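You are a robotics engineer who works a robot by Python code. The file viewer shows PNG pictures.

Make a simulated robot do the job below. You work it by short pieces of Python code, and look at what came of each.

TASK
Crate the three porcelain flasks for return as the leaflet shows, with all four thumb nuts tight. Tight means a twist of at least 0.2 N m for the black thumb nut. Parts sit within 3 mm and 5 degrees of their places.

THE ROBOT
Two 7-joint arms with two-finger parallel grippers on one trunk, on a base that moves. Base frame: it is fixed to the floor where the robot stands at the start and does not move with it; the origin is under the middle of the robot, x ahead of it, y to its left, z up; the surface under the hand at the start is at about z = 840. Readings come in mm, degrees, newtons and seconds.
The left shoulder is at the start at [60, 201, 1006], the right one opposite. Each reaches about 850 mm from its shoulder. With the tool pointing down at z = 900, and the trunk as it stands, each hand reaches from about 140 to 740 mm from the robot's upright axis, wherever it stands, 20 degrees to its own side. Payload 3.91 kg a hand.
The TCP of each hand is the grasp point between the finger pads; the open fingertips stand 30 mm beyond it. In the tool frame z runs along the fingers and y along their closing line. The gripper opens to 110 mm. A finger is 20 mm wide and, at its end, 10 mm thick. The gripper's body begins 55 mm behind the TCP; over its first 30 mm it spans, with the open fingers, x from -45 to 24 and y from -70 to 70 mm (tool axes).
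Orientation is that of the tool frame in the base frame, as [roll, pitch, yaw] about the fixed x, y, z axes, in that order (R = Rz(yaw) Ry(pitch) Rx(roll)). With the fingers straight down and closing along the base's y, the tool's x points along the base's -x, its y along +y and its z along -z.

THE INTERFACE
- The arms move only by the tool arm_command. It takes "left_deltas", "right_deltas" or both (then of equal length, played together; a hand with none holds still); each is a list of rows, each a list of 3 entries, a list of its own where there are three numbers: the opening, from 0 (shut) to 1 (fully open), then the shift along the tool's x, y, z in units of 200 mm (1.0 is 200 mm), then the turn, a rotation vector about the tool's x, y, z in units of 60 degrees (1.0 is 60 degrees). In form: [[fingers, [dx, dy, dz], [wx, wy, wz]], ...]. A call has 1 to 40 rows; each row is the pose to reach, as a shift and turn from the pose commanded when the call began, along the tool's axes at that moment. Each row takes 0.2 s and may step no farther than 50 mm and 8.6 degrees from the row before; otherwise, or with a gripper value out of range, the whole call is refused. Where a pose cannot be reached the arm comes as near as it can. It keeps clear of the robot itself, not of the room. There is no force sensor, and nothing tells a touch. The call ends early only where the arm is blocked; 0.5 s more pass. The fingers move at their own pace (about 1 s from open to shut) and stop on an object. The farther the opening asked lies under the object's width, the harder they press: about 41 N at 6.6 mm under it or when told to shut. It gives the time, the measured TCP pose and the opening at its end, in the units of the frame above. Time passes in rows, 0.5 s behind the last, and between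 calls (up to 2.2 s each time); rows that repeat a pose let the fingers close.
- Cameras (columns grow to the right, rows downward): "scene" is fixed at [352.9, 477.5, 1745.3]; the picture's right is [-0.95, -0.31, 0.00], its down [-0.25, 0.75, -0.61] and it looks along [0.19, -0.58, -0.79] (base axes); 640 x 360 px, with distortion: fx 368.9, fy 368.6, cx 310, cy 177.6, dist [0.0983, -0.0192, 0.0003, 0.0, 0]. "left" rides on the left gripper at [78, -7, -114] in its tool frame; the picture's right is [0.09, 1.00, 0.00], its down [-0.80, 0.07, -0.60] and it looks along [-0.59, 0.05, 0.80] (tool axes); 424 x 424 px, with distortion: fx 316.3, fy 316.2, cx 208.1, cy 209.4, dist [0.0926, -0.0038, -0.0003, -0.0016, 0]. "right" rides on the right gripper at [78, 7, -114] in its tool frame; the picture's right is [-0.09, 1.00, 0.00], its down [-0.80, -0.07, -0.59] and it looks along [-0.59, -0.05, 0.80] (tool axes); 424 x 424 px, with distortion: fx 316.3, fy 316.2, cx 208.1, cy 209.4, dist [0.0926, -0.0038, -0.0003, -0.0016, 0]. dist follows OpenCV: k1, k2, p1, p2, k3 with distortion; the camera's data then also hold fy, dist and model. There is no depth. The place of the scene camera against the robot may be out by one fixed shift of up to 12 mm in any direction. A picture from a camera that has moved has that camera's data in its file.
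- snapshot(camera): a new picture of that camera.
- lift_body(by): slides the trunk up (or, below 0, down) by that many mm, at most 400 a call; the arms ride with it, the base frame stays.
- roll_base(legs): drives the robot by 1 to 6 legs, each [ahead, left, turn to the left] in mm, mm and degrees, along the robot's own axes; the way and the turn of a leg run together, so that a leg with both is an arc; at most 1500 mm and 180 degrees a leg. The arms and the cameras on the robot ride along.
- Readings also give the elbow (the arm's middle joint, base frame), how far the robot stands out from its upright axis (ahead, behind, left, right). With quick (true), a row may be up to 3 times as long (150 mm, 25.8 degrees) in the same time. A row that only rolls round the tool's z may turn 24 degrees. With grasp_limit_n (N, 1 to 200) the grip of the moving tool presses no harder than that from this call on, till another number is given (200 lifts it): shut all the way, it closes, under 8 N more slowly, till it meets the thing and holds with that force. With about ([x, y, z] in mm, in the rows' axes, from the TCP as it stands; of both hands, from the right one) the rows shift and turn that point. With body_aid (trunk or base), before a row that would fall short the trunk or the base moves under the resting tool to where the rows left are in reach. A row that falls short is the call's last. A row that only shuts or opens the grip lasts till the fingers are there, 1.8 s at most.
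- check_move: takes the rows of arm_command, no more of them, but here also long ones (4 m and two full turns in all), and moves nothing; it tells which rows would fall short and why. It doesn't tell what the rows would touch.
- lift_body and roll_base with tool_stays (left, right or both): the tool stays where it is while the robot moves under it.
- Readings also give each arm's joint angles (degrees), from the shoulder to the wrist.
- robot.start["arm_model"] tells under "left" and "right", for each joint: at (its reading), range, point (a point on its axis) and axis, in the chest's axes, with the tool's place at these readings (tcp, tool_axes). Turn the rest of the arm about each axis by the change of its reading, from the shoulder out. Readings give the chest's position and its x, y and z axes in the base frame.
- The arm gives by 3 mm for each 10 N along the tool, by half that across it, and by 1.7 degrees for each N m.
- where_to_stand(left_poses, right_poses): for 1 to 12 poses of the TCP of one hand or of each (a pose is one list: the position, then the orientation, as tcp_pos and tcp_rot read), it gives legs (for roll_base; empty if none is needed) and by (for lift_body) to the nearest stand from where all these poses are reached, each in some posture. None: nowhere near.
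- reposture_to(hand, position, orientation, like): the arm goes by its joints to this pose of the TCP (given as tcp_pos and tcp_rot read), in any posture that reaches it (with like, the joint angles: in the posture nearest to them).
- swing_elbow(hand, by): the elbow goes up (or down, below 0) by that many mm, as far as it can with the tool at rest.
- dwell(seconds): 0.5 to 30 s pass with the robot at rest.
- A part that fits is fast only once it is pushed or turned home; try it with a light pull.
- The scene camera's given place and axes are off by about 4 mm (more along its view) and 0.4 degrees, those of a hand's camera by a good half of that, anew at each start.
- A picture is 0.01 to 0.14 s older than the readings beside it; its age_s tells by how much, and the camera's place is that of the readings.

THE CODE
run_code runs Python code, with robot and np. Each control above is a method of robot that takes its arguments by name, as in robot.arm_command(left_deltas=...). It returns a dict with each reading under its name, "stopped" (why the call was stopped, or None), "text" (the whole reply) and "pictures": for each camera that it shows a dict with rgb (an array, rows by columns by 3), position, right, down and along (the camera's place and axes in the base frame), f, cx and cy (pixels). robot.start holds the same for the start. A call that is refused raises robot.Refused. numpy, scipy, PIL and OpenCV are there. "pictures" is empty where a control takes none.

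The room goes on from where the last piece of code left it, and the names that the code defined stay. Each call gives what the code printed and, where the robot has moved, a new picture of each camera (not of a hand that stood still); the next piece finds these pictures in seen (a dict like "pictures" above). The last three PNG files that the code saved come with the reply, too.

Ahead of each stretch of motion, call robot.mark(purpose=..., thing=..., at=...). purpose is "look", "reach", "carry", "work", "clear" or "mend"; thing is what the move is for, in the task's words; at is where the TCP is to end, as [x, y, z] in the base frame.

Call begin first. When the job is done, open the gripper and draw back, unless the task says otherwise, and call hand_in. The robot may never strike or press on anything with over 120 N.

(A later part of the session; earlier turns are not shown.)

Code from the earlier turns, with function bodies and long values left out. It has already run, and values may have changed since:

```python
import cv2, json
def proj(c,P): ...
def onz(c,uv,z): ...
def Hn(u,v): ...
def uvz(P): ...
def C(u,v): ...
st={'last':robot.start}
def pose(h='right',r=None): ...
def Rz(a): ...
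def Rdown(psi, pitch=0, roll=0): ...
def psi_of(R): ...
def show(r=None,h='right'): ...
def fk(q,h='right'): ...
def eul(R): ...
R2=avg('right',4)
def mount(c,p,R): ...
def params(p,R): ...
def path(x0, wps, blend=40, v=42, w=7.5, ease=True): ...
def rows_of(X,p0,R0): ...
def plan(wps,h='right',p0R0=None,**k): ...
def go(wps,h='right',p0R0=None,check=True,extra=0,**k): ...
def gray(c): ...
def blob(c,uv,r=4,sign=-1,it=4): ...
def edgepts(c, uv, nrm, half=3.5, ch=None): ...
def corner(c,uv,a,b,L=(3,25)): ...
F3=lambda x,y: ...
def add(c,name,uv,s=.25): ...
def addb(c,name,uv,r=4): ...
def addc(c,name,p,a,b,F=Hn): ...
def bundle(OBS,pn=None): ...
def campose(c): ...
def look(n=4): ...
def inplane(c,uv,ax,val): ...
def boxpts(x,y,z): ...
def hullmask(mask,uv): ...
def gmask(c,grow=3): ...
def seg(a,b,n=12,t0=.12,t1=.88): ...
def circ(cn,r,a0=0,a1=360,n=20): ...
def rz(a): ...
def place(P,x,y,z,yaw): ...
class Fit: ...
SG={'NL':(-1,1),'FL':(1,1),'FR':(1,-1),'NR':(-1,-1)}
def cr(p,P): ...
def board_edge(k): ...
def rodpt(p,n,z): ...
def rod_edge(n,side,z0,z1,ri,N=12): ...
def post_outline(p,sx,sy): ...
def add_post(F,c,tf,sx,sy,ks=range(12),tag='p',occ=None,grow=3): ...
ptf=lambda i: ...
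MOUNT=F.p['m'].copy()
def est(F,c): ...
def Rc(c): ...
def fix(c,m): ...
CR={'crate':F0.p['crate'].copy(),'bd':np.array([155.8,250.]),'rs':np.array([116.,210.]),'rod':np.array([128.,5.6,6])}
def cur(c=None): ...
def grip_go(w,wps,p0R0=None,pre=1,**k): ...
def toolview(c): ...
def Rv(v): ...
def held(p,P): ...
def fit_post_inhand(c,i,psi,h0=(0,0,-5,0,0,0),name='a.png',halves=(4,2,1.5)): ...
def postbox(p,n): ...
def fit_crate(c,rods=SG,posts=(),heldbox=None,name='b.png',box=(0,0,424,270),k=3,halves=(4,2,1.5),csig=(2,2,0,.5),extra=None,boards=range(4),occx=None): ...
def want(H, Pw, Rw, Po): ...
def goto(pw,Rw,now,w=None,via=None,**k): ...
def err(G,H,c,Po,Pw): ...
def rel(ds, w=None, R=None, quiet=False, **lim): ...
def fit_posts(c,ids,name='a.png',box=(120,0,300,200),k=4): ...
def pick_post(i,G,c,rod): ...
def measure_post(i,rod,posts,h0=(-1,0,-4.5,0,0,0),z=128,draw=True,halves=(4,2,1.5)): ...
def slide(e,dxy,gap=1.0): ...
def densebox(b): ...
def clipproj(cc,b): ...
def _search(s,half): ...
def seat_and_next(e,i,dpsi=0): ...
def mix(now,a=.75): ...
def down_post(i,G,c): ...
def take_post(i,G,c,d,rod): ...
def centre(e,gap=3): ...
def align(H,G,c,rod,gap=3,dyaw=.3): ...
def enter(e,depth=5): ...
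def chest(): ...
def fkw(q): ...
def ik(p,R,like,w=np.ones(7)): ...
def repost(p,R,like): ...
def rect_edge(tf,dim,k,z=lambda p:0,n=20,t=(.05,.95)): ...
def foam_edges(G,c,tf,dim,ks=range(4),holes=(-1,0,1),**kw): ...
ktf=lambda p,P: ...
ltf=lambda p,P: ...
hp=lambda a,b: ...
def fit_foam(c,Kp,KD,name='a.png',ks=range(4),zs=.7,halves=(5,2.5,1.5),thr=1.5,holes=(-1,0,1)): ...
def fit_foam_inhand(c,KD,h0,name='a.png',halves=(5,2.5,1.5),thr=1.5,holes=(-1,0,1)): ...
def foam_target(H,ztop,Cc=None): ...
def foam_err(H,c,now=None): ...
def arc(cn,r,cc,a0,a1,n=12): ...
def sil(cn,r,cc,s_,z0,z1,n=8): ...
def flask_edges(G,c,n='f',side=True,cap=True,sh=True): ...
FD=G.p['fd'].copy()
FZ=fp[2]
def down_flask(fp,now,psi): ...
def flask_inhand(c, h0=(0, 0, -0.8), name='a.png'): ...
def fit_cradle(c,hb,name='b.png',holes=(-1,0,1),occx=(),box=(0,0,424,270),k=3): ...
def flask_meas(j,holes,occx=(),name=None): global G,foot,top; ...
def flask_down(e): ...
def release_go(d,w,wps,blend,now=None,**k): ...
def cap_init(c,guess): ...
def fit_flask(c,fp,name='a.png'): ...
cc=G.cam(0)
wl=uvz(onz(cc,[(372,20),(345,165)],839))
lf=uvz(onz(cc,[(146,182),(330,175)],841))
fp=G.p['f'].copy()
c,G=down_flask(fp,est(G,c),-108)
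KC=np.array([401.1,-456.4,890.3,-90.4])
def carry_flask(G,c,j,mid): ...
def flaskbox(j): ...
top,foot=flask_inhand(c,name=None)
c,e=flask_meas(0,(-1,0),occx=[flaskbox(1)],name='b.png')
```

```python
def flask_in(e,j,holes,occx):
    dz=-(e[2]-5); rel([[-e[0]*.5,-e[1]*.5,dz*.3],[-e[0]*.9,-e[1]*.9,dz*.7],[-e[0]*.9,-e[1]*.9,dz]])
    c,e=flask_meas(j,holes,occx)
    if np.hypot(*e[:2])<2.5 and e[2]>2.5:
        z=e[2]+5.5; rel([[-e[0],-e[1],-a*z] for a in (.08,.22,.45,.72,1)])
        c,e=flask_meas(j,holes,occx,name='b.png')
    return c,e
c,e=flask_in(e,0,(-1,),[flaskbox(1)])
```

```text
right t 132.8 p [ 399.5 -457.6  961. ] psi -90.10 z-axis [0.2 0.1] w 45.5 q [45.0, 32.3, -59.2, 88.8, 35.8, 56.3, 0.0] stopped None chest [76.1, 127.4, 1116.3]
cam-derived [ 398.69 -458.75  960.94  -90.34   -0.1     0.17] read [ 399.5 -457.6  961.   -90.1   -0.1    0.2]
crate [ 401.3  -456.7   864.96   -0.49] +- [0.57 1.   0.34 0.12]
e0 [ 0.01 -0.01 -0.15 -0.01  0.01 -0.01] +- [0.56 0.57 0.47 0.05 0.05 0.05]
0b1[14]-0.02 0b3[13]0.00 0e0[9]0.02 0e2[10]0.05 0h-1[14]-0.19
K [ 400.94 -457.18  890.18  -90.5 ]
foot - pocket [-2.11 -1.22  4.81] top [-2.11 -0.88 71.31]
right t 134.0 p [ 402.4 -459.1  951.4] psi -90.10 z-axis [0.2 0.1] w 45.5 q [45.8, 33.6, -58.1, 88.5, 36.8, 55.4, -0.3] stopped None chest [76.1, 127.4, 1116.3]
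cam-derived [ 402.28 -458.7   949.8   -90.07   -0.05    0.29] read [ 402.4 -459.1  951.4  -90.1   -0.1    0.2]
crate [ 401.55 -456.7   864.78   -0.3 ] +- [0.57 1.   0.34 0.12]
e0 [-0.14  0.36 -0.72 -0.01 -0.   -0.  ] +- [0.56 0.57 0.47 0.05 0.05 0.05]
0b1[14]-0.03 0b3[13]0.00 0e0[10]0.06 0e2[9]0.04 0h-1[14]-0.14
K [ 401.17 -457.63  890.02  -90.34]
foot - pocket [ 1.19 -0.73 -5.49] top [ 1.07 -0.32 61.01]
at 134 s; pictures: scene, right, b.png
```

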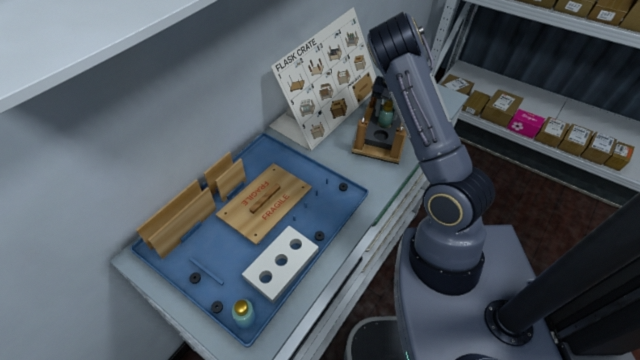

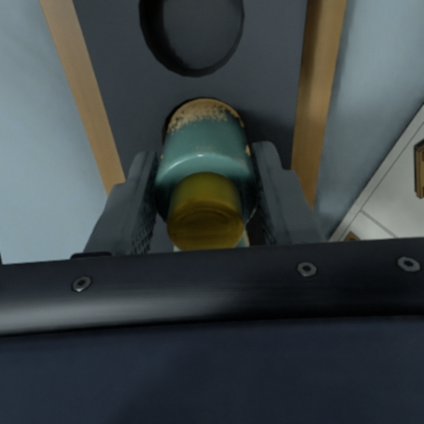

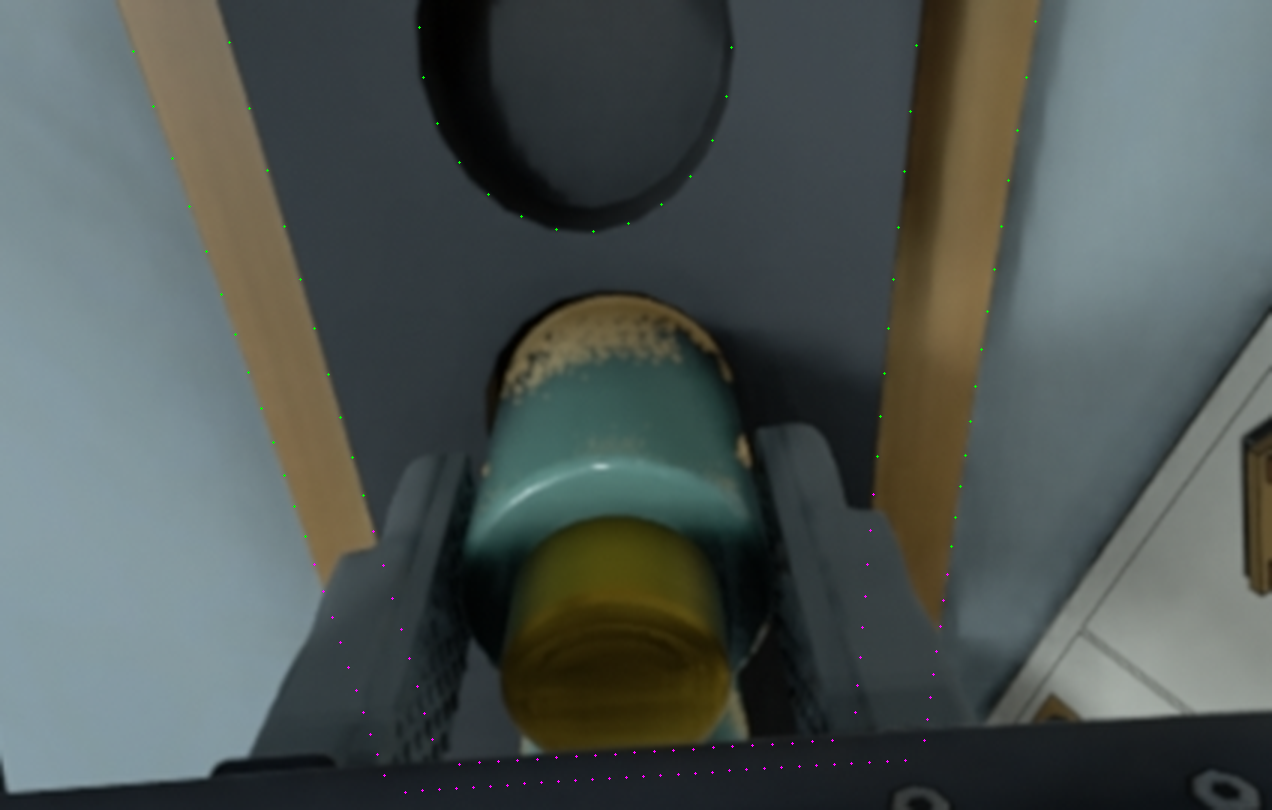

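```python
flask_down(e)
c,e=flask_meas(0,(-1,),[flaskbox(1)])
assert e[2]<-14.3
fp=np.array([588.,257,FZ])
robot.mark(purpose='reach',thing='third porcelain flask',at=[float(fp[0]),float(fp[1]),912])
release_go([-e[0]*.6,-e[1]*.6,min(0,-(16.3+e[2]))],62,[[0,0,975],[0,5,1055],[560,-80,1055,-65,0,0,70],[590,235,1045,-35,0,0,70],[fp[0],fp[1],1000,-32,0,0,70]],[5,25,120,30])
c=look(4); G=fit_flask(c,fp)
```

```text
right t 135.1 p [ 400.3 -456.8  941.4] psi -90.10 z-axis [0.2 0.1] w 45.5 q [46.7, 34.5, -57.2, 89.2, 37.7, 54.0, -1.0] stopped None chest [76.1, 127.4, 1116.3]
cam-derived [ 399.55 -458.1   939.94  -90.29   -0.03    0.12] read [ 400.3 -456.8  941.4  -90.1   -0.1    0.2]
crate [ 400.85 -456.7   864.84   -0.5 ] +- [0.57 1.   0.33 0.12]
e0 [ 0.27 -0.01 -0.33 -0.01  0.01 -0.01] +- [0.56 0.57 0.47 0.05 0.05 0.05]
0b1[14]-0.04 0b3[12]-0.01 0e0[9]0.03 0e2[8]0.05 0h-1[14]-0.18
K [ 400.56 -457.86  890.23  -90.46]
foot - pocket [ -0.65   0.11 -16.09] top [-0.59  0.53 50.41]
right t 141.6 p [ 589.9  254.4 1000.4] psi -32.10 z-axis [-0.05 -0.08] w 70.6 q [-46.5, 56.7, -47.3, 81.0, 21.3, 60.4, 54.8] stopped None chest [77.2, 129.0, 1115.9]
cam-derived [ 590.09  254.06 1000.61  -32.2     0.07   -0.1 ] read [ 589.9  254.4 1000.4  -32.1   -0.    -0.1]
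f [589.07 257.64 909.51] +- [0.72 0.72 0.56]
e0 [ 0.01 -0.45  0.57  0.   -0.   -0.  ] +- [0.68 0.64 0.61 0.05 0.05 0.05]
0cap[8]0.34 0capbase[10]0.41 0sh[12]-1.01 0side[8]0.64 0side[8]-0.20
at 142 s; pictures: scene, right, a.png
```

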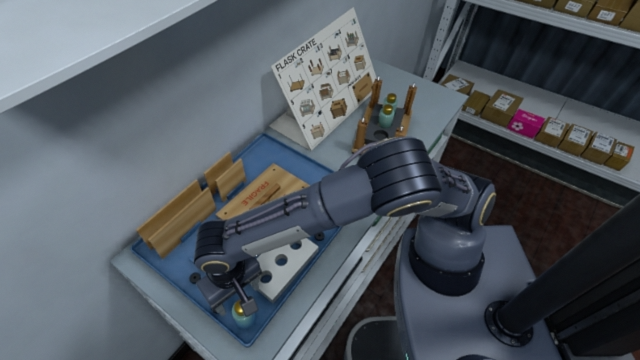

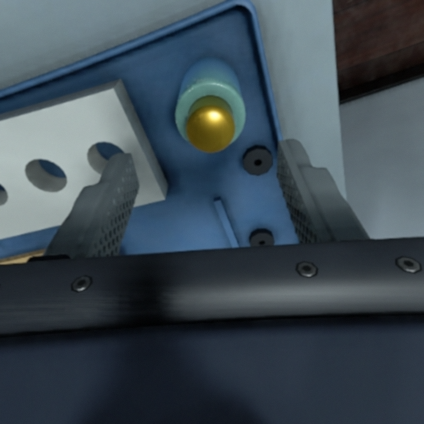

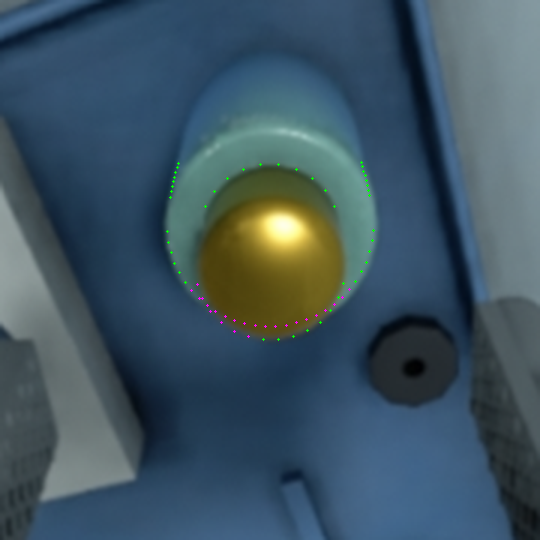

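```python
RA=c; GA=G
c,G=down_flask(G.p['f'].copy(),est(G,c),-32)
p,R=est(G,c); assert np.linalg.norm((G.p['f']-p)[:2])<3
KC=np.array([400.9,-457.3,890.3,-90.4])
carry_flask(G,c,-1,[[560,-60,1085,-62,0,0,0]])
c=look(4); top,foot=flask_inhand(c,name=None); print(top,foot)
c,e=flask_meas(-1,(-1,),occx=[flaskbox(1),flaskbox(0)],name='b.png')
```

```text
right t 143.3 p [590.3 256.9 911.5] psi -32.10 z-axis [-0.14 -0.03] w 62.2 q [-41.9, 65.0, -43.4, 83.0, 25.9, 49.8, 52.0] stopped None chest [77.3, 129.1, 1115.6]
cam-derived [589.58 256.64 912.29 -32.18   0.06  -0.02] read [590.3 256.9 911.5 -32.1  -0.1  -0.1]
f [588.42 258.29 910.18] +- [0.7  0.7  0.52]
e0 [-0.01 -0.36  0.57 -0.01 -0.   -0.  ] +- [0.68 0.63 0.58 0.05 0.05 0.05]
0cap[1]1.08 0capbase[10]0.18 0sh[8]0.51 0side[8]0.47 0side[8]-0.21
in tool [1.93 0.79 1.44]
right t 150.5 p [ 404.7 -395.7  972.9] psi -90.20 z-axis [-0.1  0.3] w 45.5 q [-56.4, -21.1, -124.5, 100.8, -30.1, 50.8, 53.9] stopped None chest [75.2, 126.8, 1115.4]
cam-derived [ 404.61 -395.36  972.76  -90.25   -0.25   -0.02] read [ 404.7 -395.7  972.9  -90.2   -0.3   -0.1]
f [ 1.73 -0.56  0.31] +- [0.23 0.09 0.35]
b [-1.11  0.68] +- [0.17 0.17]
0capbase[13]-0.04 0sh[3]-0.03 0foot[16]-0.06
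[ 1.73  0.56 -0.31] [ 0.62 -0.12 66.19]
cam-derived [ 404.61 -395.36  972.76  -90.25   -0.25   -0.02] read [ 404.7 -395.7  972.9  -90.2   -0.3   -0.1]
crate [ 401.62 -455.86  864.65   -0.35] +- [0.58 0.59 0.35 0.21]
e0 [-0.16  0.33  0.12 -0.01 -0.   -0.01] +- [0.56 0.5  0.43 0.05 0.05 0.05]
0b0[7]-0.02 0b1[5]-0.11 0b3[5]-0.04 0e0[5]-0.04 0e2[4]-0.08 0e3[18]-0.00
K [ 401.15 -458.06  890.5   -90.64]
foot - pocket [ 2.48  5.27 16.18] top [ 3.19  6.09 82.68]
at 151 s; pictures: scene, right, a.png, b.png
```

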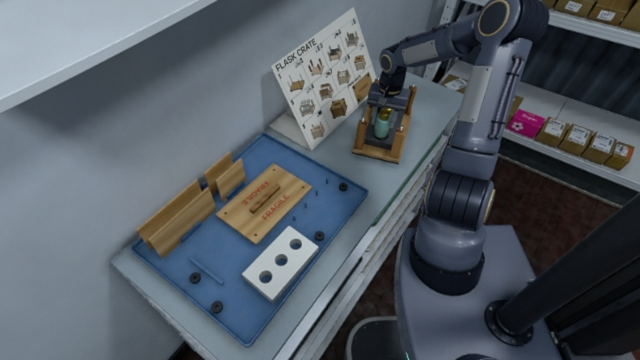

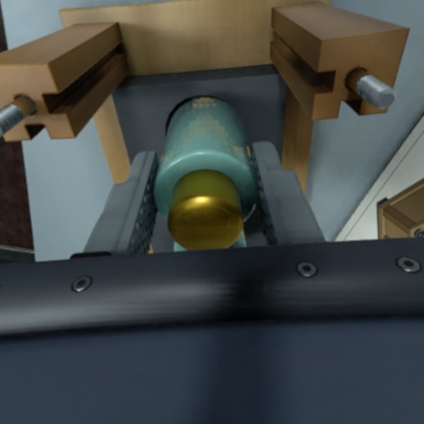

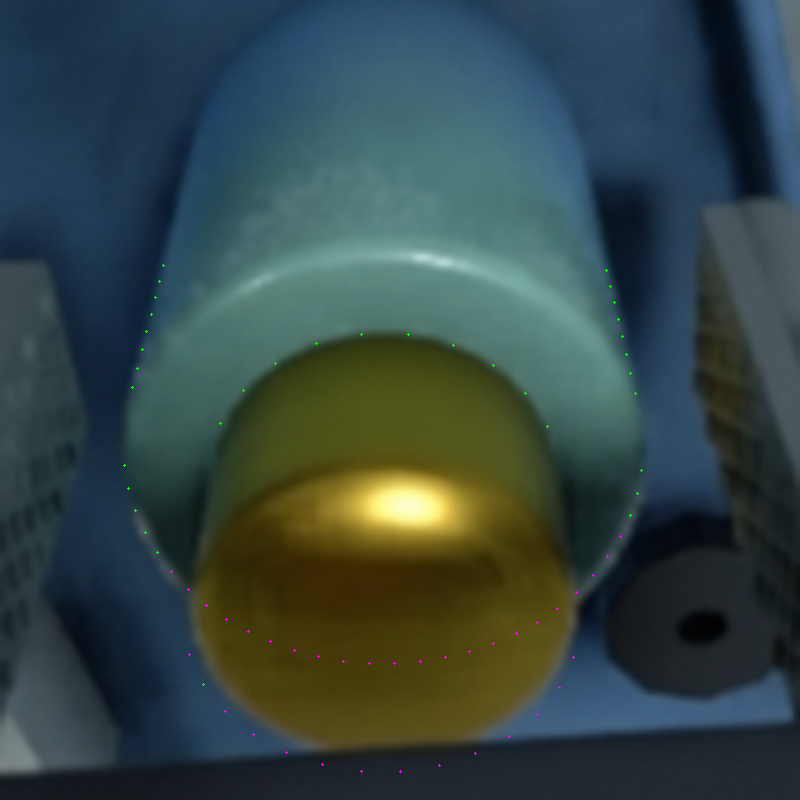

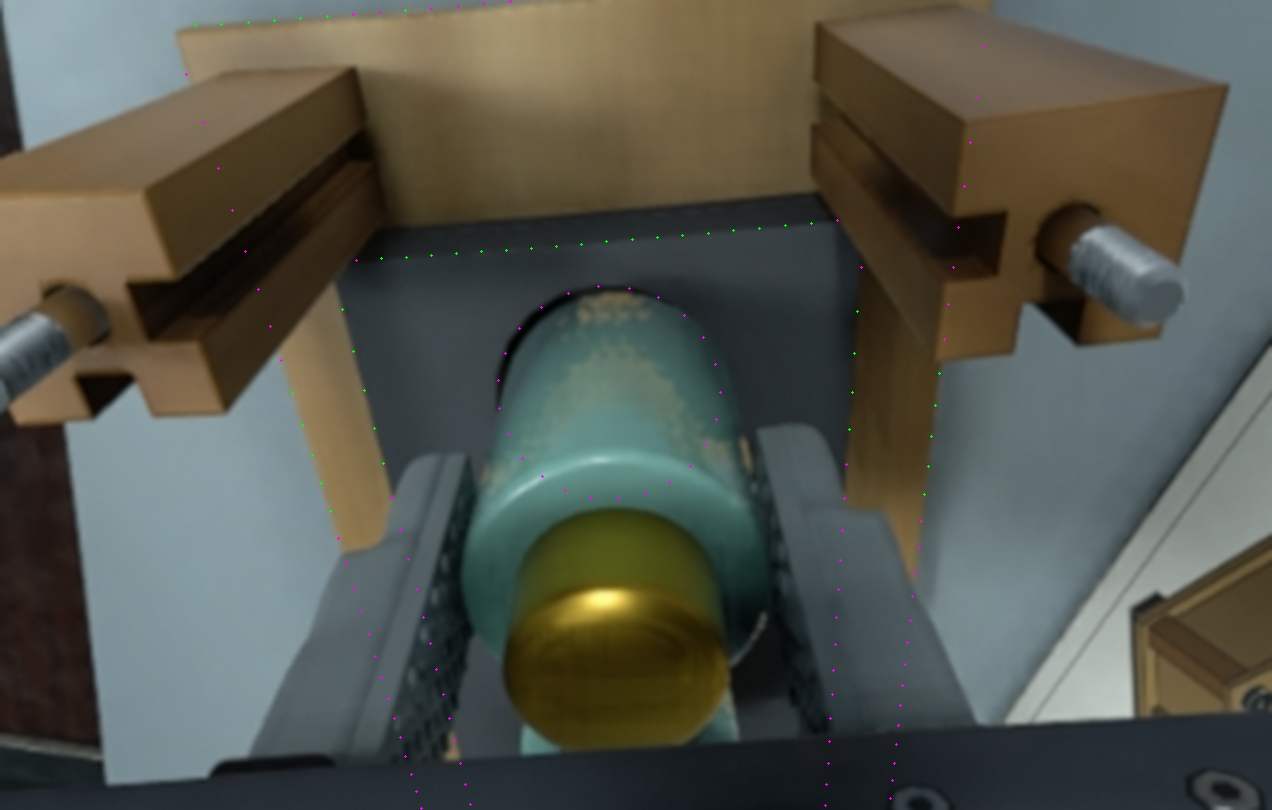

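```python
PG={'FL':(-1,-1),'FR':(-1,1),'NR':(1,1),'NL':(1,-1)}
def post_tf(n): return lambda p,P:place(P,*(rodpt(p,n,106)+[p['q'+n][0],p['q'+n][1],0]),p['crate'][3]+p['q'+n][2])
def add_posts(G,c,ns,occ=None):
    for n in ns:
        if 'q'+n not in G.p: G.par('q'+n,[0,0,0],[.6,.6,2])
        rodocc=(lambda n:lambda p:[np.r_[circ(rodpt(p,n,106),3.2),circ(rodpt(p,n,128),3.2)]]+(occ(p) if occ else []))(n)
        add_post(G,c,post_tf(n),*PG[n],tag=n,occ=rodocc)
        for s_ in (-1,1): G.edge(c,rod_edge(n,s_,115,126,2,5),tag='r'+n,sig=.4,occ=occ)
G2=G; add_posts(G2,c,('NL','FL')); G2.sig['rod'][2]=.3; G2.solve((4,2.5,1.5)); G2.report(edges=True); G2.draw(c,'a.png',(0,0,424,170),3.5)
print('cradle - crate',G2.p['K'][:2]-G2.p['crate'][:2],'gap to near posts',[ (post_tf(n)(G2.p,[0,-13,0])[1]-ktf(G2.p,[-90.1,SG[n][0]*50,0])[1]) for n in ('NL','FL')])
```

```text
e0 [-0.07  0.05 -0.06 -0.04 -0.03 -0.04] +- [0.55 0.49 0.42 0.04 0.04 0.04]
crate [ 401.38 -456.58  864.64   -0.51] +- [0.56 0.55 0.34 0.12]
rod [128.     5.6    5.97] +- [0.   0.   0.06]
K [ 401.13 -457.82  890.52  -90.63] +- [0.59 0.57 0.35 0.16]
qNL [ 0.14 -0.02 -0.25] +- [0.19 0.11 0.22]
qFL [ 0.06 -0.22  0.35] +- [0.19 0.15 0.18]
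0b0[6]0.10 0b1[4]-0.01 0b3[6]-0.09 0e0[5]-0.04 0e2[4]-0.09 0e3[18]0.00 0NL.0[2]-0.26 0NL.1[3]-0.26 0NL.2[3]-0.08 0NL.3[3]0.03 0NL.4[3]-0.28 0NL.5[3]-0.14 0NL.6[3]0.11 0NL.7[3]-0.52 0NL.8[3]-0.42 0NL.9[3]0.06 0NL.10[3]-0.13 0rNL[1]0.16 0rNL[4]-0.03 0FL.0[8]-0.01 0FL.1[3]0.03 0FL.2[3]0.12 0FL.3[3]-0.00 0FL.4[3]0.17 0FL.5[3]-0.07 0FL.6[3]-0.17 0FL.7[3]0.41 0FL.8[3]0.32 0FL.9[3]0.16 0FL.10[3]0.03 0FL.11[5]-0.02 0rFL[5]-0.06 0rFL[5]0.03
cradle - crate [-0.25 -1.24] gap to near posts [np.float64(3.098413899801926), np.float64(2.9524442326235203)]
at 151 s; pictures: a.png
```

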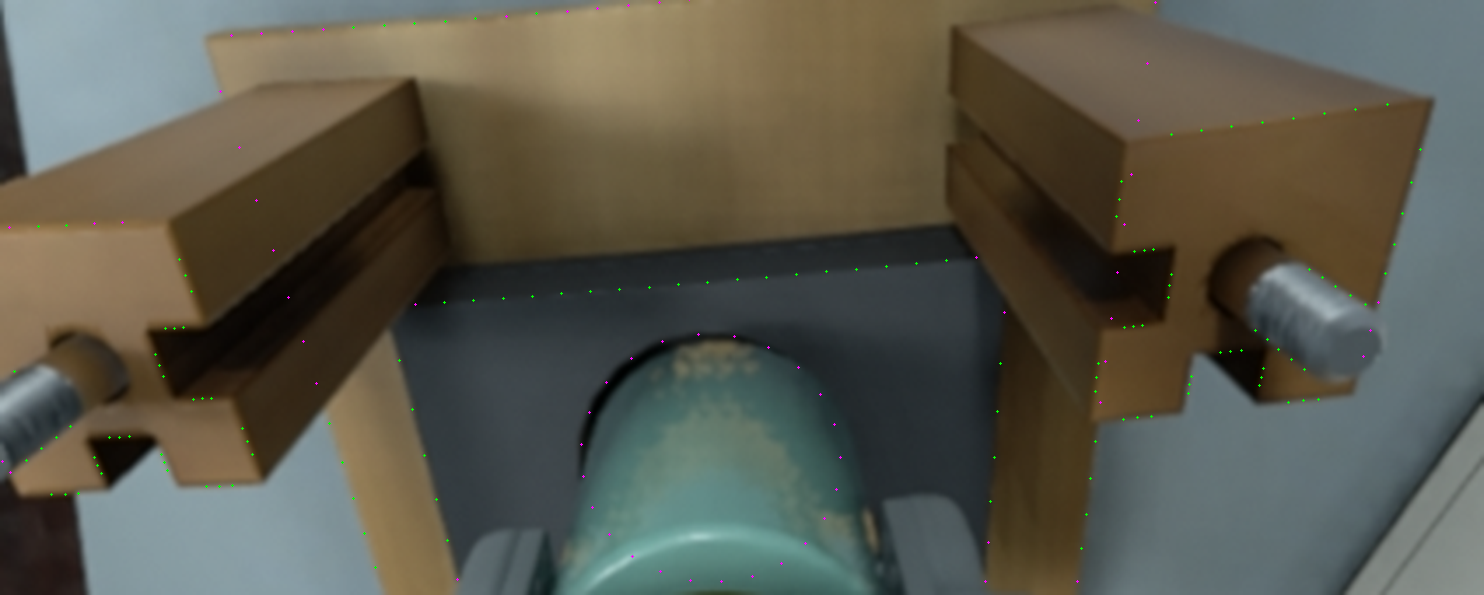

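```python
CR['crate']=np.array([401.2,-456.6,864.8,-0.4]); KC=np.array([401.0,-457.8,890.4,-90.55])
dz=-(e[2]-5); rel([[-e[0]*.4,-e[1]*.4,dz*.3],[-e[0]*.75,-e[1]*.8,dz*.7],[-e[0]*.75,-e[1]*.8,dz]])
ox=[flaskbox(1),flaskbox(0)]
c,e=flask_meas(-1,(),ox,name='b.png')
```

```text
right t 151.5 p [ 404.3 -400.7  961.9] psi -90.20 z-axis [-0.1  0.3] w 45.5 q [-57.3, -22.9, -125.6, 100.4, -31.8, 50.0, 54.6] stopped None chest [75.2, 126.6, 1115.4]
cam-derived [ 403.13 -400.25  961.94  -90.31   -0.21   -0.13] read [ 404.3 -400.7  961.9  -90.2   -0.3   -0.1]
crate [ 401.33 -456.6   864.63   -0.46] +- [0.58 1.   0.35 0.23]
e0 [-0.08  0.26 -0.45 -0.   -0.   -0.  ] +- [0.56 0.57 0.48 0.05 0.05 0.05]
0b1[5]0.02 0b3[5]-0.04 0e0[5]0.02 0e2[6]-0.02 0e3[18]0.03
K [ 401.04 -458.29  890.31  -90.6 ]
foot - pocket [1.14 0.95 5.96] top [ 1.97  1.82 72.47]
at 152 s; pictures: scene, right, b.png
```

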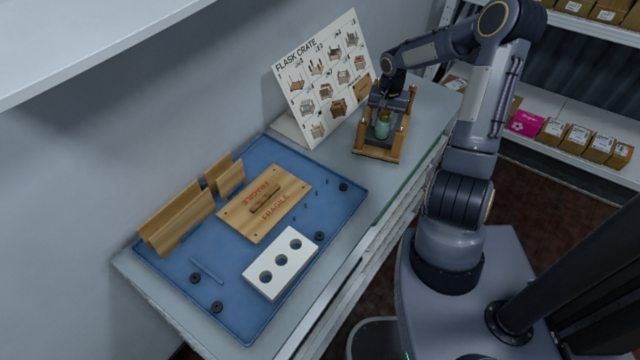

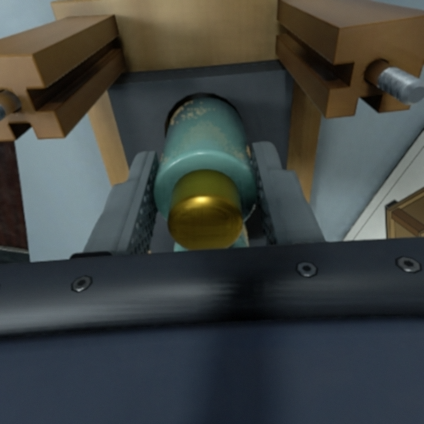

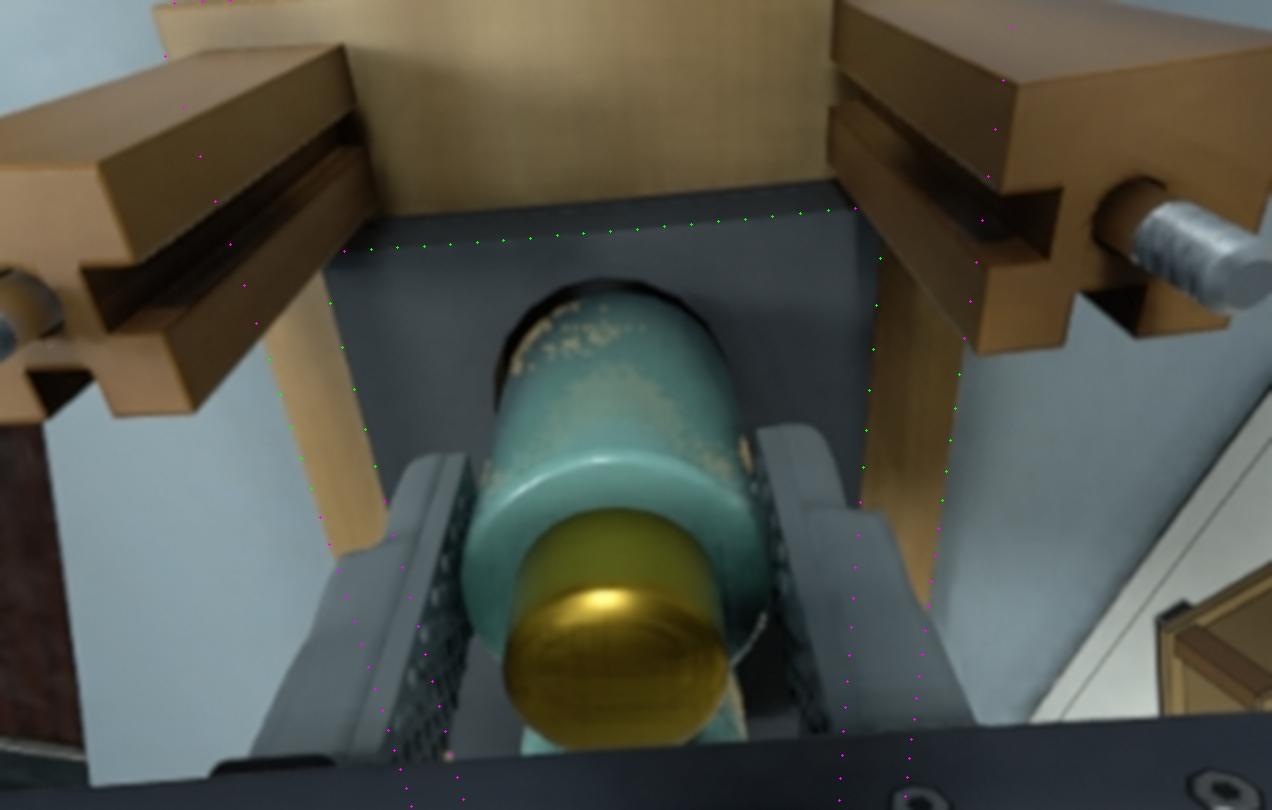

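```python
z=e[2]+5.5; rel([[-e[0]*.9,-e[1]*.8,-a*z] for a in (.08,.22,.45,.72,1)])
c,e=flask_meas(-1,(),ox)
if e[2]<-3.5 and np.hypot(*e[:2])<1.8:
    flask_down(e)
    c,e=flask_meas(-1,(),ox,name='b.png')
# the white collar from earlier views
GW=Fit(); GW.par('K',[556.8,101.8,869,-111],[4,4,4,2]); GW.par('kd',[180.2,104.3,58,16.5,26,0],[.5,.4,.3,2,4,0]); 
foam_edges(GW,R2,ktf,'kd'); foam_edges(GW,RA,ktf,'kd',holes=(-1,0)); GW.solve((5,3,1.5))
GW.edge(RA,rect_edge(ktf,'kd',3,z=lambda p:-p['kd'][4]),tag='bot'); GW.solve((3,1.5)); GW.report(edges=True); GW.draw(RA,'a.png',(0,60,200,260),4)
```

```text
right t 152.9 p [ 402.3 -400.2  952.9] psi -90.20 z-axis [-0.1  0.3] w 45.5 q [-58.0, -24.2, -126.5, 100.8, -33.4, 48.8, 55.4] stopped None chest [75.2, 126.7, 1115.4]
cam-derived [ 400.24 -401.58  952.05  -90.22   -0.2    -0.13] read [ 402.3 -400.2  952.9  -90.2   -0.3   -0.1]
crate [ 400.57 -456.6   864.69   -0.32] +- [0.58 1.   0.34 0.21]
e0 [ 0.38 -0.11 -0.13  0.    0.01  0.  ] +- [0.56 0.57 0.48 0.05 0.05 0.05]
0b1[6]-0.02 0b3[5]-0.04 0e0[5]0.02 0e2[5]-0.08 0e3[18]0.03
K [ 400.32 -458.89  890.49  -90.51]
foot - pocket [-0.45  0.3  -4.6 ] top [ 0.37  1.18 61.9 ]
right t 153.8 p [ 402.7 -401.3  942.5] psi -90.20 z-axis [-0.1  0.2] w 45.5 q [-57.4, -26.9, -124.4, 100.8, -37.6, 48.7, 58.6] stopped None chest [76.3, 127.2, 1116.0]
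cam-derived [ 401.21 -401.02  943.06  -90.13   -0.03   -0.06] read [ 402.7 -401.3  942.5  -90.2   -0.2   -0.1]
crate [ 400.91 -456.6   864.81   -0.35] +- [0.58 1.   0.34 0.21]
e0 [ 0.19 -0.12  0.02  0.    0.    0.  ] +- [0.56 0.57 0.48 0.05 0.05 0.05]
0b1[6]0.01 0b3[5]0.02 0e0[5]0.02 0e2[5]0.12 0e3[18]-0.00
K [ 400.53 -458.35  890.44  -90.51]
foot - pocket [  0.2    0.06 -13.66] top [ 0.94  1.13 52.84]
K [ 557.77  101.96  869.24 -110.79] +- [0.57 0.56 0.82 0.08]
kd [180.22 104.24  57.86  16.41  25.33   0.  ] +- [0.32 0.23 0.15 0.08 0.54 0.  ]
e0 [-0.56  0.23  0.34 -0.01 -0.02 -0.01] +- [0.57 0.55 0.6  0.05 0.05 0.05]
e1 [ 0.01 -0.49 -0.53  0.01 -0.01  0.02] +- [0.58 0.56 0.58 0.05 0.05 0.05]
0e0[20]-0.19 0e1[20]0.01 0e2[20]-0.06 0e3[20]0.01 0h-1[24]0.14 0h0[24]0.11 0h1[24]0.15 1e0[10]0.11 1e2[6]0.06 1e3[20]-0.00 1h-1[12]-0.13 1h0[24]-0.13 1bot[20]-0.00
at 154 s; pictures: scene, right, b.png, a.png
```

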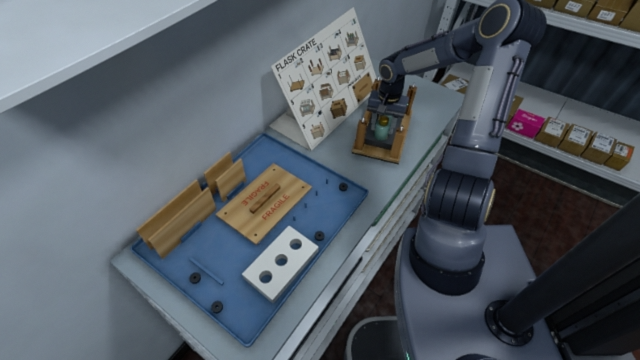

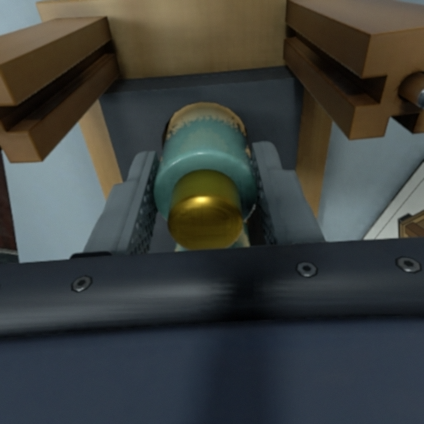

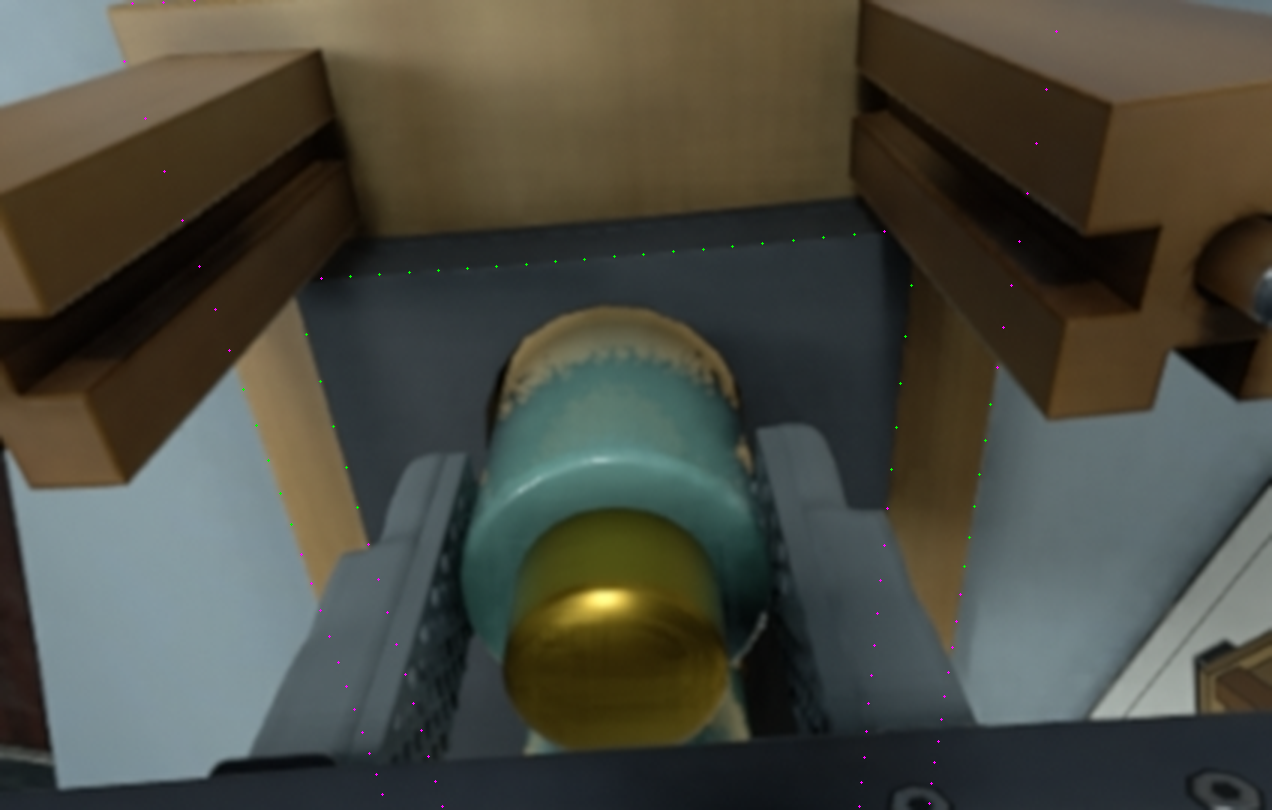

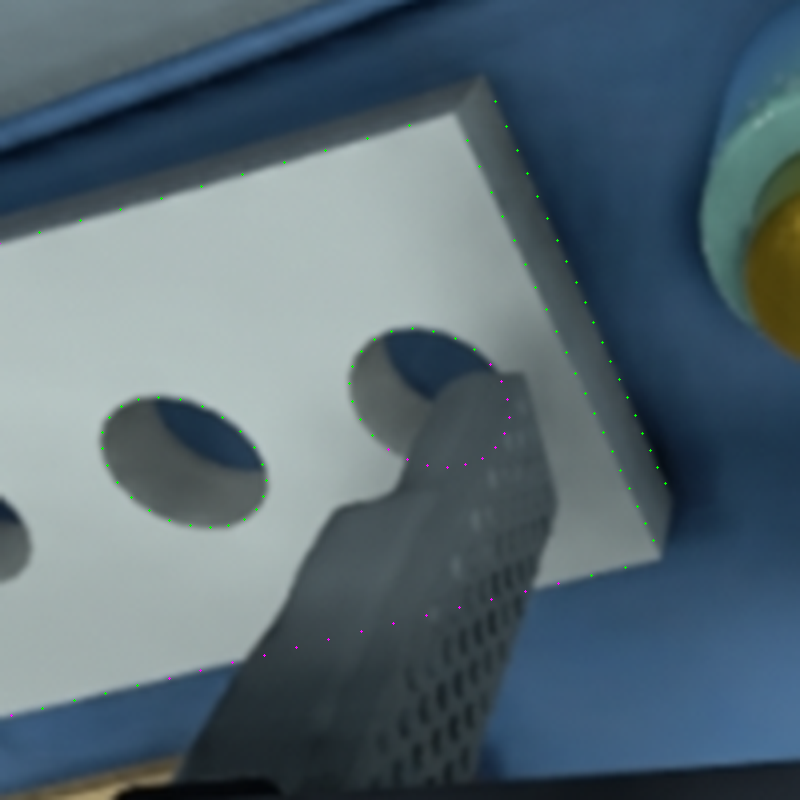

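```python
WD=GW.p['kd'].copy(); Wp=GW.p['K'].copy()
robot.mark(purpose='clear',thing='third porcelain flask',at=[401,-398,1055])
release_go([-.2,0,0],62,[[0,0,975],[401,-398,1055,-90.2,0,0,110]],[5],v=35)
def simrepost(p,R,like):
    qa=np.array(st['last']['right_joint angles']); qb,er=ik(np.array(p,float),R,np.array(like,float),np.array([.1,.1,3,.1,.1,.1,.1])); print(qa,'->',qb,'%.2f'%er)
    for t in np.linspace(0,1,7):
        a,Ra,pts=fkw(qa+(qb-qa)*t); print('  ',a.round(),params(a,Ra)[3:].round(),'uv',uvz(a)[0,:2].round(),'elbow',pts[3].round())
simrepost([Wp[0],Wp[1],950],Rdown(Wp[3]),[-40,55,-50,100,30,45,110])
```

```text
right t 156.2 p [ 401.2 -397.5 1053.8] psi -90.10 z-axis [-0.1 -0.1] w 110.2 q [-41.1, -12.2, -110.7, 96.6, -20.2, 60.8, 45.8] stopped None chest [76.5, 127.1, 1115.9]
[ -41.1  -12.2 -110.7   96.6  -20.2   60.8   45.8] -> [-39.63  45.81 -50.03 107.48  20.52  40.93 115.44] 0.00
   [ 402. -397. 1054.] [-90.   0.   0.] uv [ 508. -248.] elbow [ 207. -207. 1410.]
   [ 484. -337. 1091.] [-93.   3.   6.] uv [ 567. -164.] elbow [ 235. -161. 1430.]
   [ 549. -255. 1106.] [-96.   4.  10.] uv [602. -65.] elbow [ 263. -113. 1441.]
   [ 592. -160. 1097.] [-98.   3.  11.] uv [612.  38.] elbow [ 290.  -62. 1442.]
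   [ 609.  -63. 1065.] [-101.    1.   10.] uv [597. 136.] elbow [ 314.  -12. 1434.]
   [ 597.   27. 1013.] [-105.   -1.    6.] uv [557. 217.] elbow [ 336.   38. 1417.]
   [558. 102. 950.] [-111.   -0.   -0.] uv [496. 275.] elbow [ 354.   85. 1391.]
at 156 s; pictures: scene, right
```

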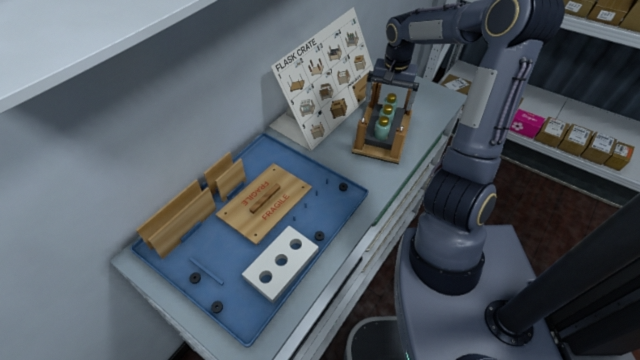

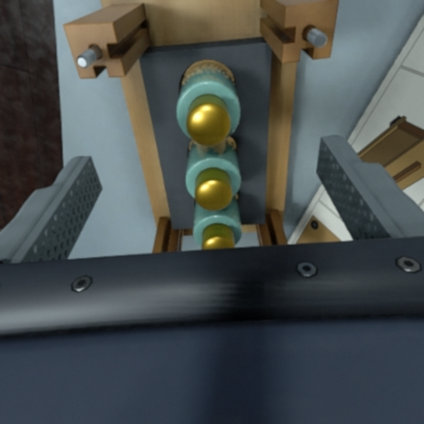

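```python
c=look(8); RK=c
G=fit_cradle(c,[],name=None,holes=(),occx=[flaskbox(j) for j in (-1,0,1)])
add_posts(G,c,('NL','FL')); G.par('fd',FD,0)
for j in (-1,0,1):
    n='f%d'%j; G.par(n,np.r_[place([58*j,0,0],*KC)[:2],939.8],[2,2,.4]); k0=len(G.E); flask_edges(G,c,n,side=False,cap=True,sh=True)
G.solve((3,2,1.5)); G.report(); G.draw(c,'a.png',(50,0,350,260),4)
for j in (-1,0,1): print(j,G.p['f%d'%j][:2]-cr(G.p,[0,-58*j,0])[:2])
print('cradle',G.p['K'][:2]-G.p['crate'][:2]); GF=G
robot.mark(purpose='reach',thing='white collar',at=[float(Wp[0]),float(Wp[1]),885])
repost([Wp[0],Wp[1],935],Rdown(Wp[3]),[-40,48,-50,107,21,40,115])
c=look(4); G=fit_foam(c,Wp,WD,name='b.png')
```

```text
cam-derived [ 400.55 -397.99 1053.22  -90.16    0.15   -0.07] read [ 401.2 -397.5 1053.8  -90.1    0.1   -0.1]
crate [ 400.88 -456.77  865.     -0.46] +- [0.59 0.68 0.38 0.12]
e0 [ 0.19 -0.23 -0.02  0.01  0.01 -0.  ] +- [0.56 0.52 0.47 0.05 0.05 0.05]
0b1[20]0.02 0b2[1]0.03 0b3[20]0.04 0e0[18]0.04 0e1[2]-0.04 0e2[17]0.03 0e3[18]-0.02
K [ 400.58 -458.58  890.25  -90.53]
e0 [ 0.21 -0.36 -0.14  0.02  0.01 -0.  ] +- [0.51 0.45 0.41 0.04 0.04 0.05]
crate [ 400.99 -456.82  864.82   -0.49] +- [0.51 0.5  0.35 0.11]
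K [ 400.63 -458.36  890.24  -90.53] +- [0.52 0.52 0.36 0.11]
qNL [ 0.02 -0.2  -0.47] +- [0.22 0.12 0.25]
qFL [ 0.09 -0.17  0.08] +- [0.2  0.13 0.25]
f-1 [ 401.86 -401.09  939.77] +- [0.52 0.53 0.38]
f0 [ 400.44 -458.1   939.78] +- [0.52 0.58 0.38]
f1 [ 399.95 -515.64  939.98] +- [0.54 0.65 0.39]
-1 [ 0.37 -2.27]
0 [-0.55 -1.28]
1 [-0.55 -0.83]
cradle [-0.36 -1.54]
right t 159.6 p [558.8 101.4 935.2] psi -110.60 z-axis [-0.01 -0.32] w 110.2 q [-39.1, 48.2, -50.5, 107.8, 24.0, 39.3, 112.3] stopped None chest [76.5, 128.0, 1115.8]
cam-derived [ 557.57  101.2   934.98 -110.6     0.28    0.04] read [ 558.8  101.4  935.2 -110.6    0.3    0.1]
e0 [-0.1  -0.14  0.36 -0.   -0.    0.  ] +- [0.66 0.61 0.56 0.05 0.05 0.05]
K [ 558.88  102.32  869.61 -110.75] +- [0.68 0.68 0.5  0.08]
0e0[18]-0.02 0e1[3]0.03 0e2[17]-0.02 0h-1[14]-0.30 0h0[24]-0.32 0h1[24]-0.15
centre in tool [ 1.93  0.91 64.99] yaw -110.75407995306053 hand [ 557.43  101.15  934.61 -110.6     0.28    0.03]
at 160 s; pictures: scene, right, a.png, b.png
```

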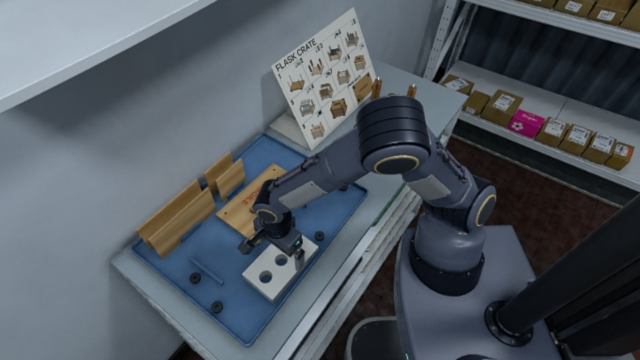

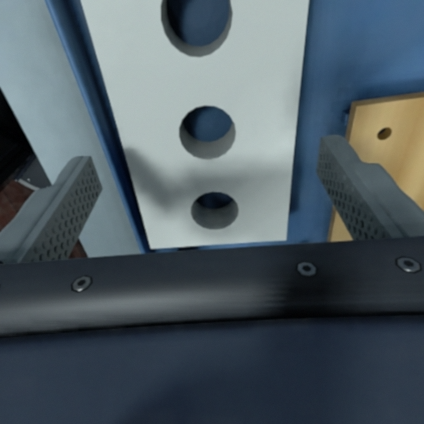

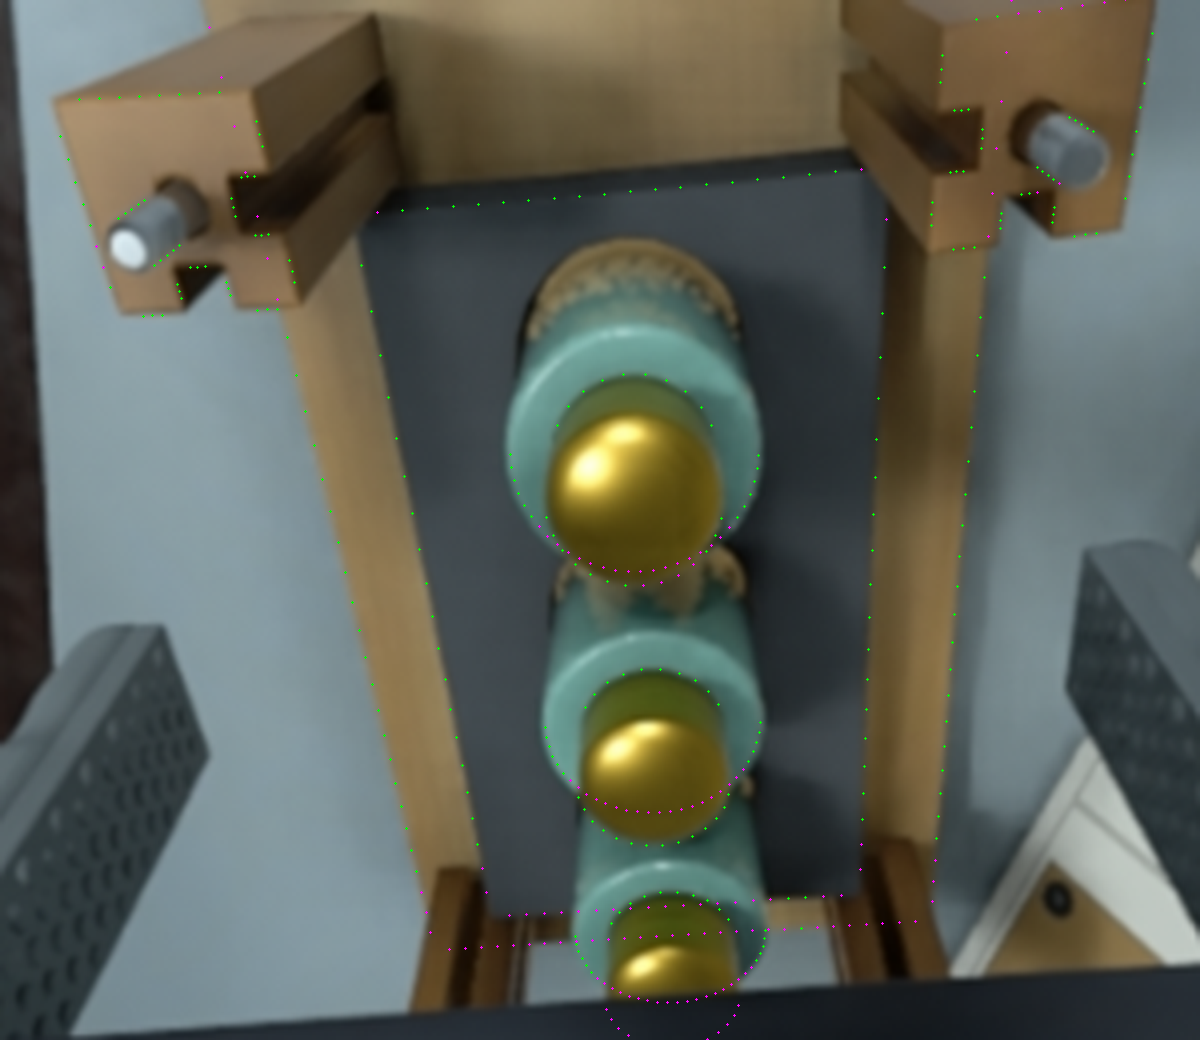

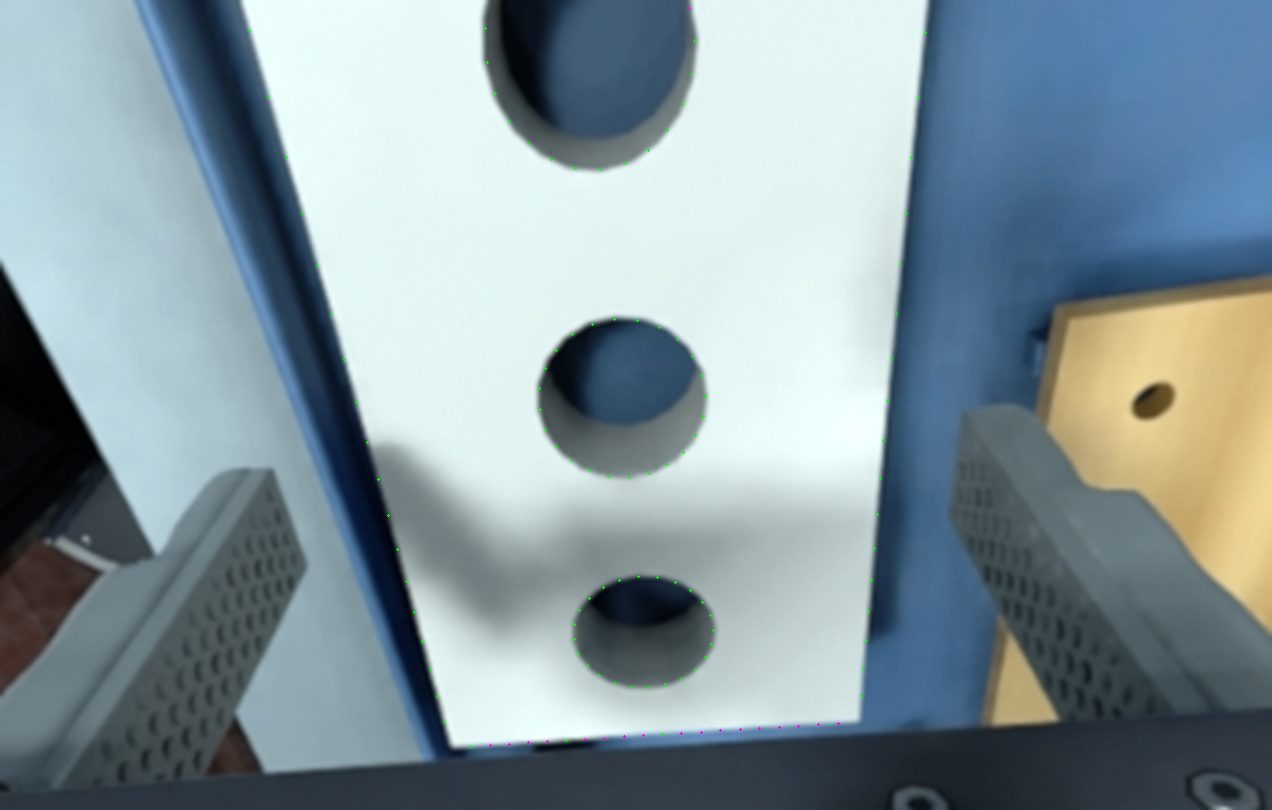

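```python
Wp=G.p['K'].copy()
go([[Wp[0],Wp[1],905.5,Wp[3],0,0,110]],p0R0=mix(est(G,c),.6),v=20)
c=look(4); G=fit_foam(c,Wp,WD,name=None)
p,R=est(G,c); d=G.p['K'][:3]+[0,0,15.5]-p; dt=R.T@d; print(d,dt); assert abs(dt[1])<2.5
k=.7; rel([[d[0]*k,d[1]*k,-2],[d[0]*k,d[1]*k,-8],[d[0]*k,d[1]*k,-15],[d[0]*k,d[1]*k,d[2]]],R=R)
c=look(4); G=fit_foam(c,G.p['K'],WD,name='a.png')
```

```text
right t 160.8 p [560.  101.7 905.4] psi -110.60 z-axis [-0.14 -0.37] w 110.2 q [-35.4, 51.6, -47.1, 107.8, 26.3, 35.1, 110.5] stopped None chest [76.5, 128.1, 1115.8]
cam-derived [ 558.29  102.61  904.59 -110.62    0.36   -0.02] read [ 560.   101.7  905.4 -110.6    0.4    0. ]
e0 [ 0.04  0.14 -0.06 -0.    0.    0.  ] +- [0.66 0.61 0.56 0.05 0.05 0.05]
K [ 558.88  103.02  869.48 -110.76] +- [0.68 0.68 0.5  0.08]
0e0[15]0.02 0e2[14]0.02 0h-1[16]-0.44 0h0[24]-0.50 0h1[13]-0.13
centre in tool [ 0.9   0.39 35.23] yaw -110.75948733031744 hand [ 558.29  102.52  904.72 -110.62    0.36   -0.02]
[  0.59   0.5  -19.74] [ 0.8   0.38 19.73]
right t 162.1 p [560.3 102.  889. ] psi -110.80 z-axis [-0.65  0.25] w 110.1 q [-32.6, 53.1, -44.8, 107.3, 27.8, 33.5, 109.1] stopped None chest [76.2, 127.9, 1116.0]
cam-derived [ 557.42  102.15  888.36 -110.92   -0.03   -0.76] read [ 560.3  102.   889.  -110.8   -0.    -0.7]
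e0 [ 0.07  0.   -0.2  -0.02  0.    0.  ] +- [0.66 0.61 0.56 0.05 0.05 0.05]
K [ 557.92  102.43  869.32 -110.86] +- [0.67 0.68 0.5  0.08]
0e0[10]-0.01 0e2[9]-0.03 0h-1[17]-0.64 0h0[24]-0.49 0h1[5]-0.07
centre in tool [ 0.37  0.52 19.21] yaw -110.8621732832495 hand [ 557.53  102.18  888.54 -110.92   -0.02   -0.75]
at 162 s; pictures: scene, right, a.png
```

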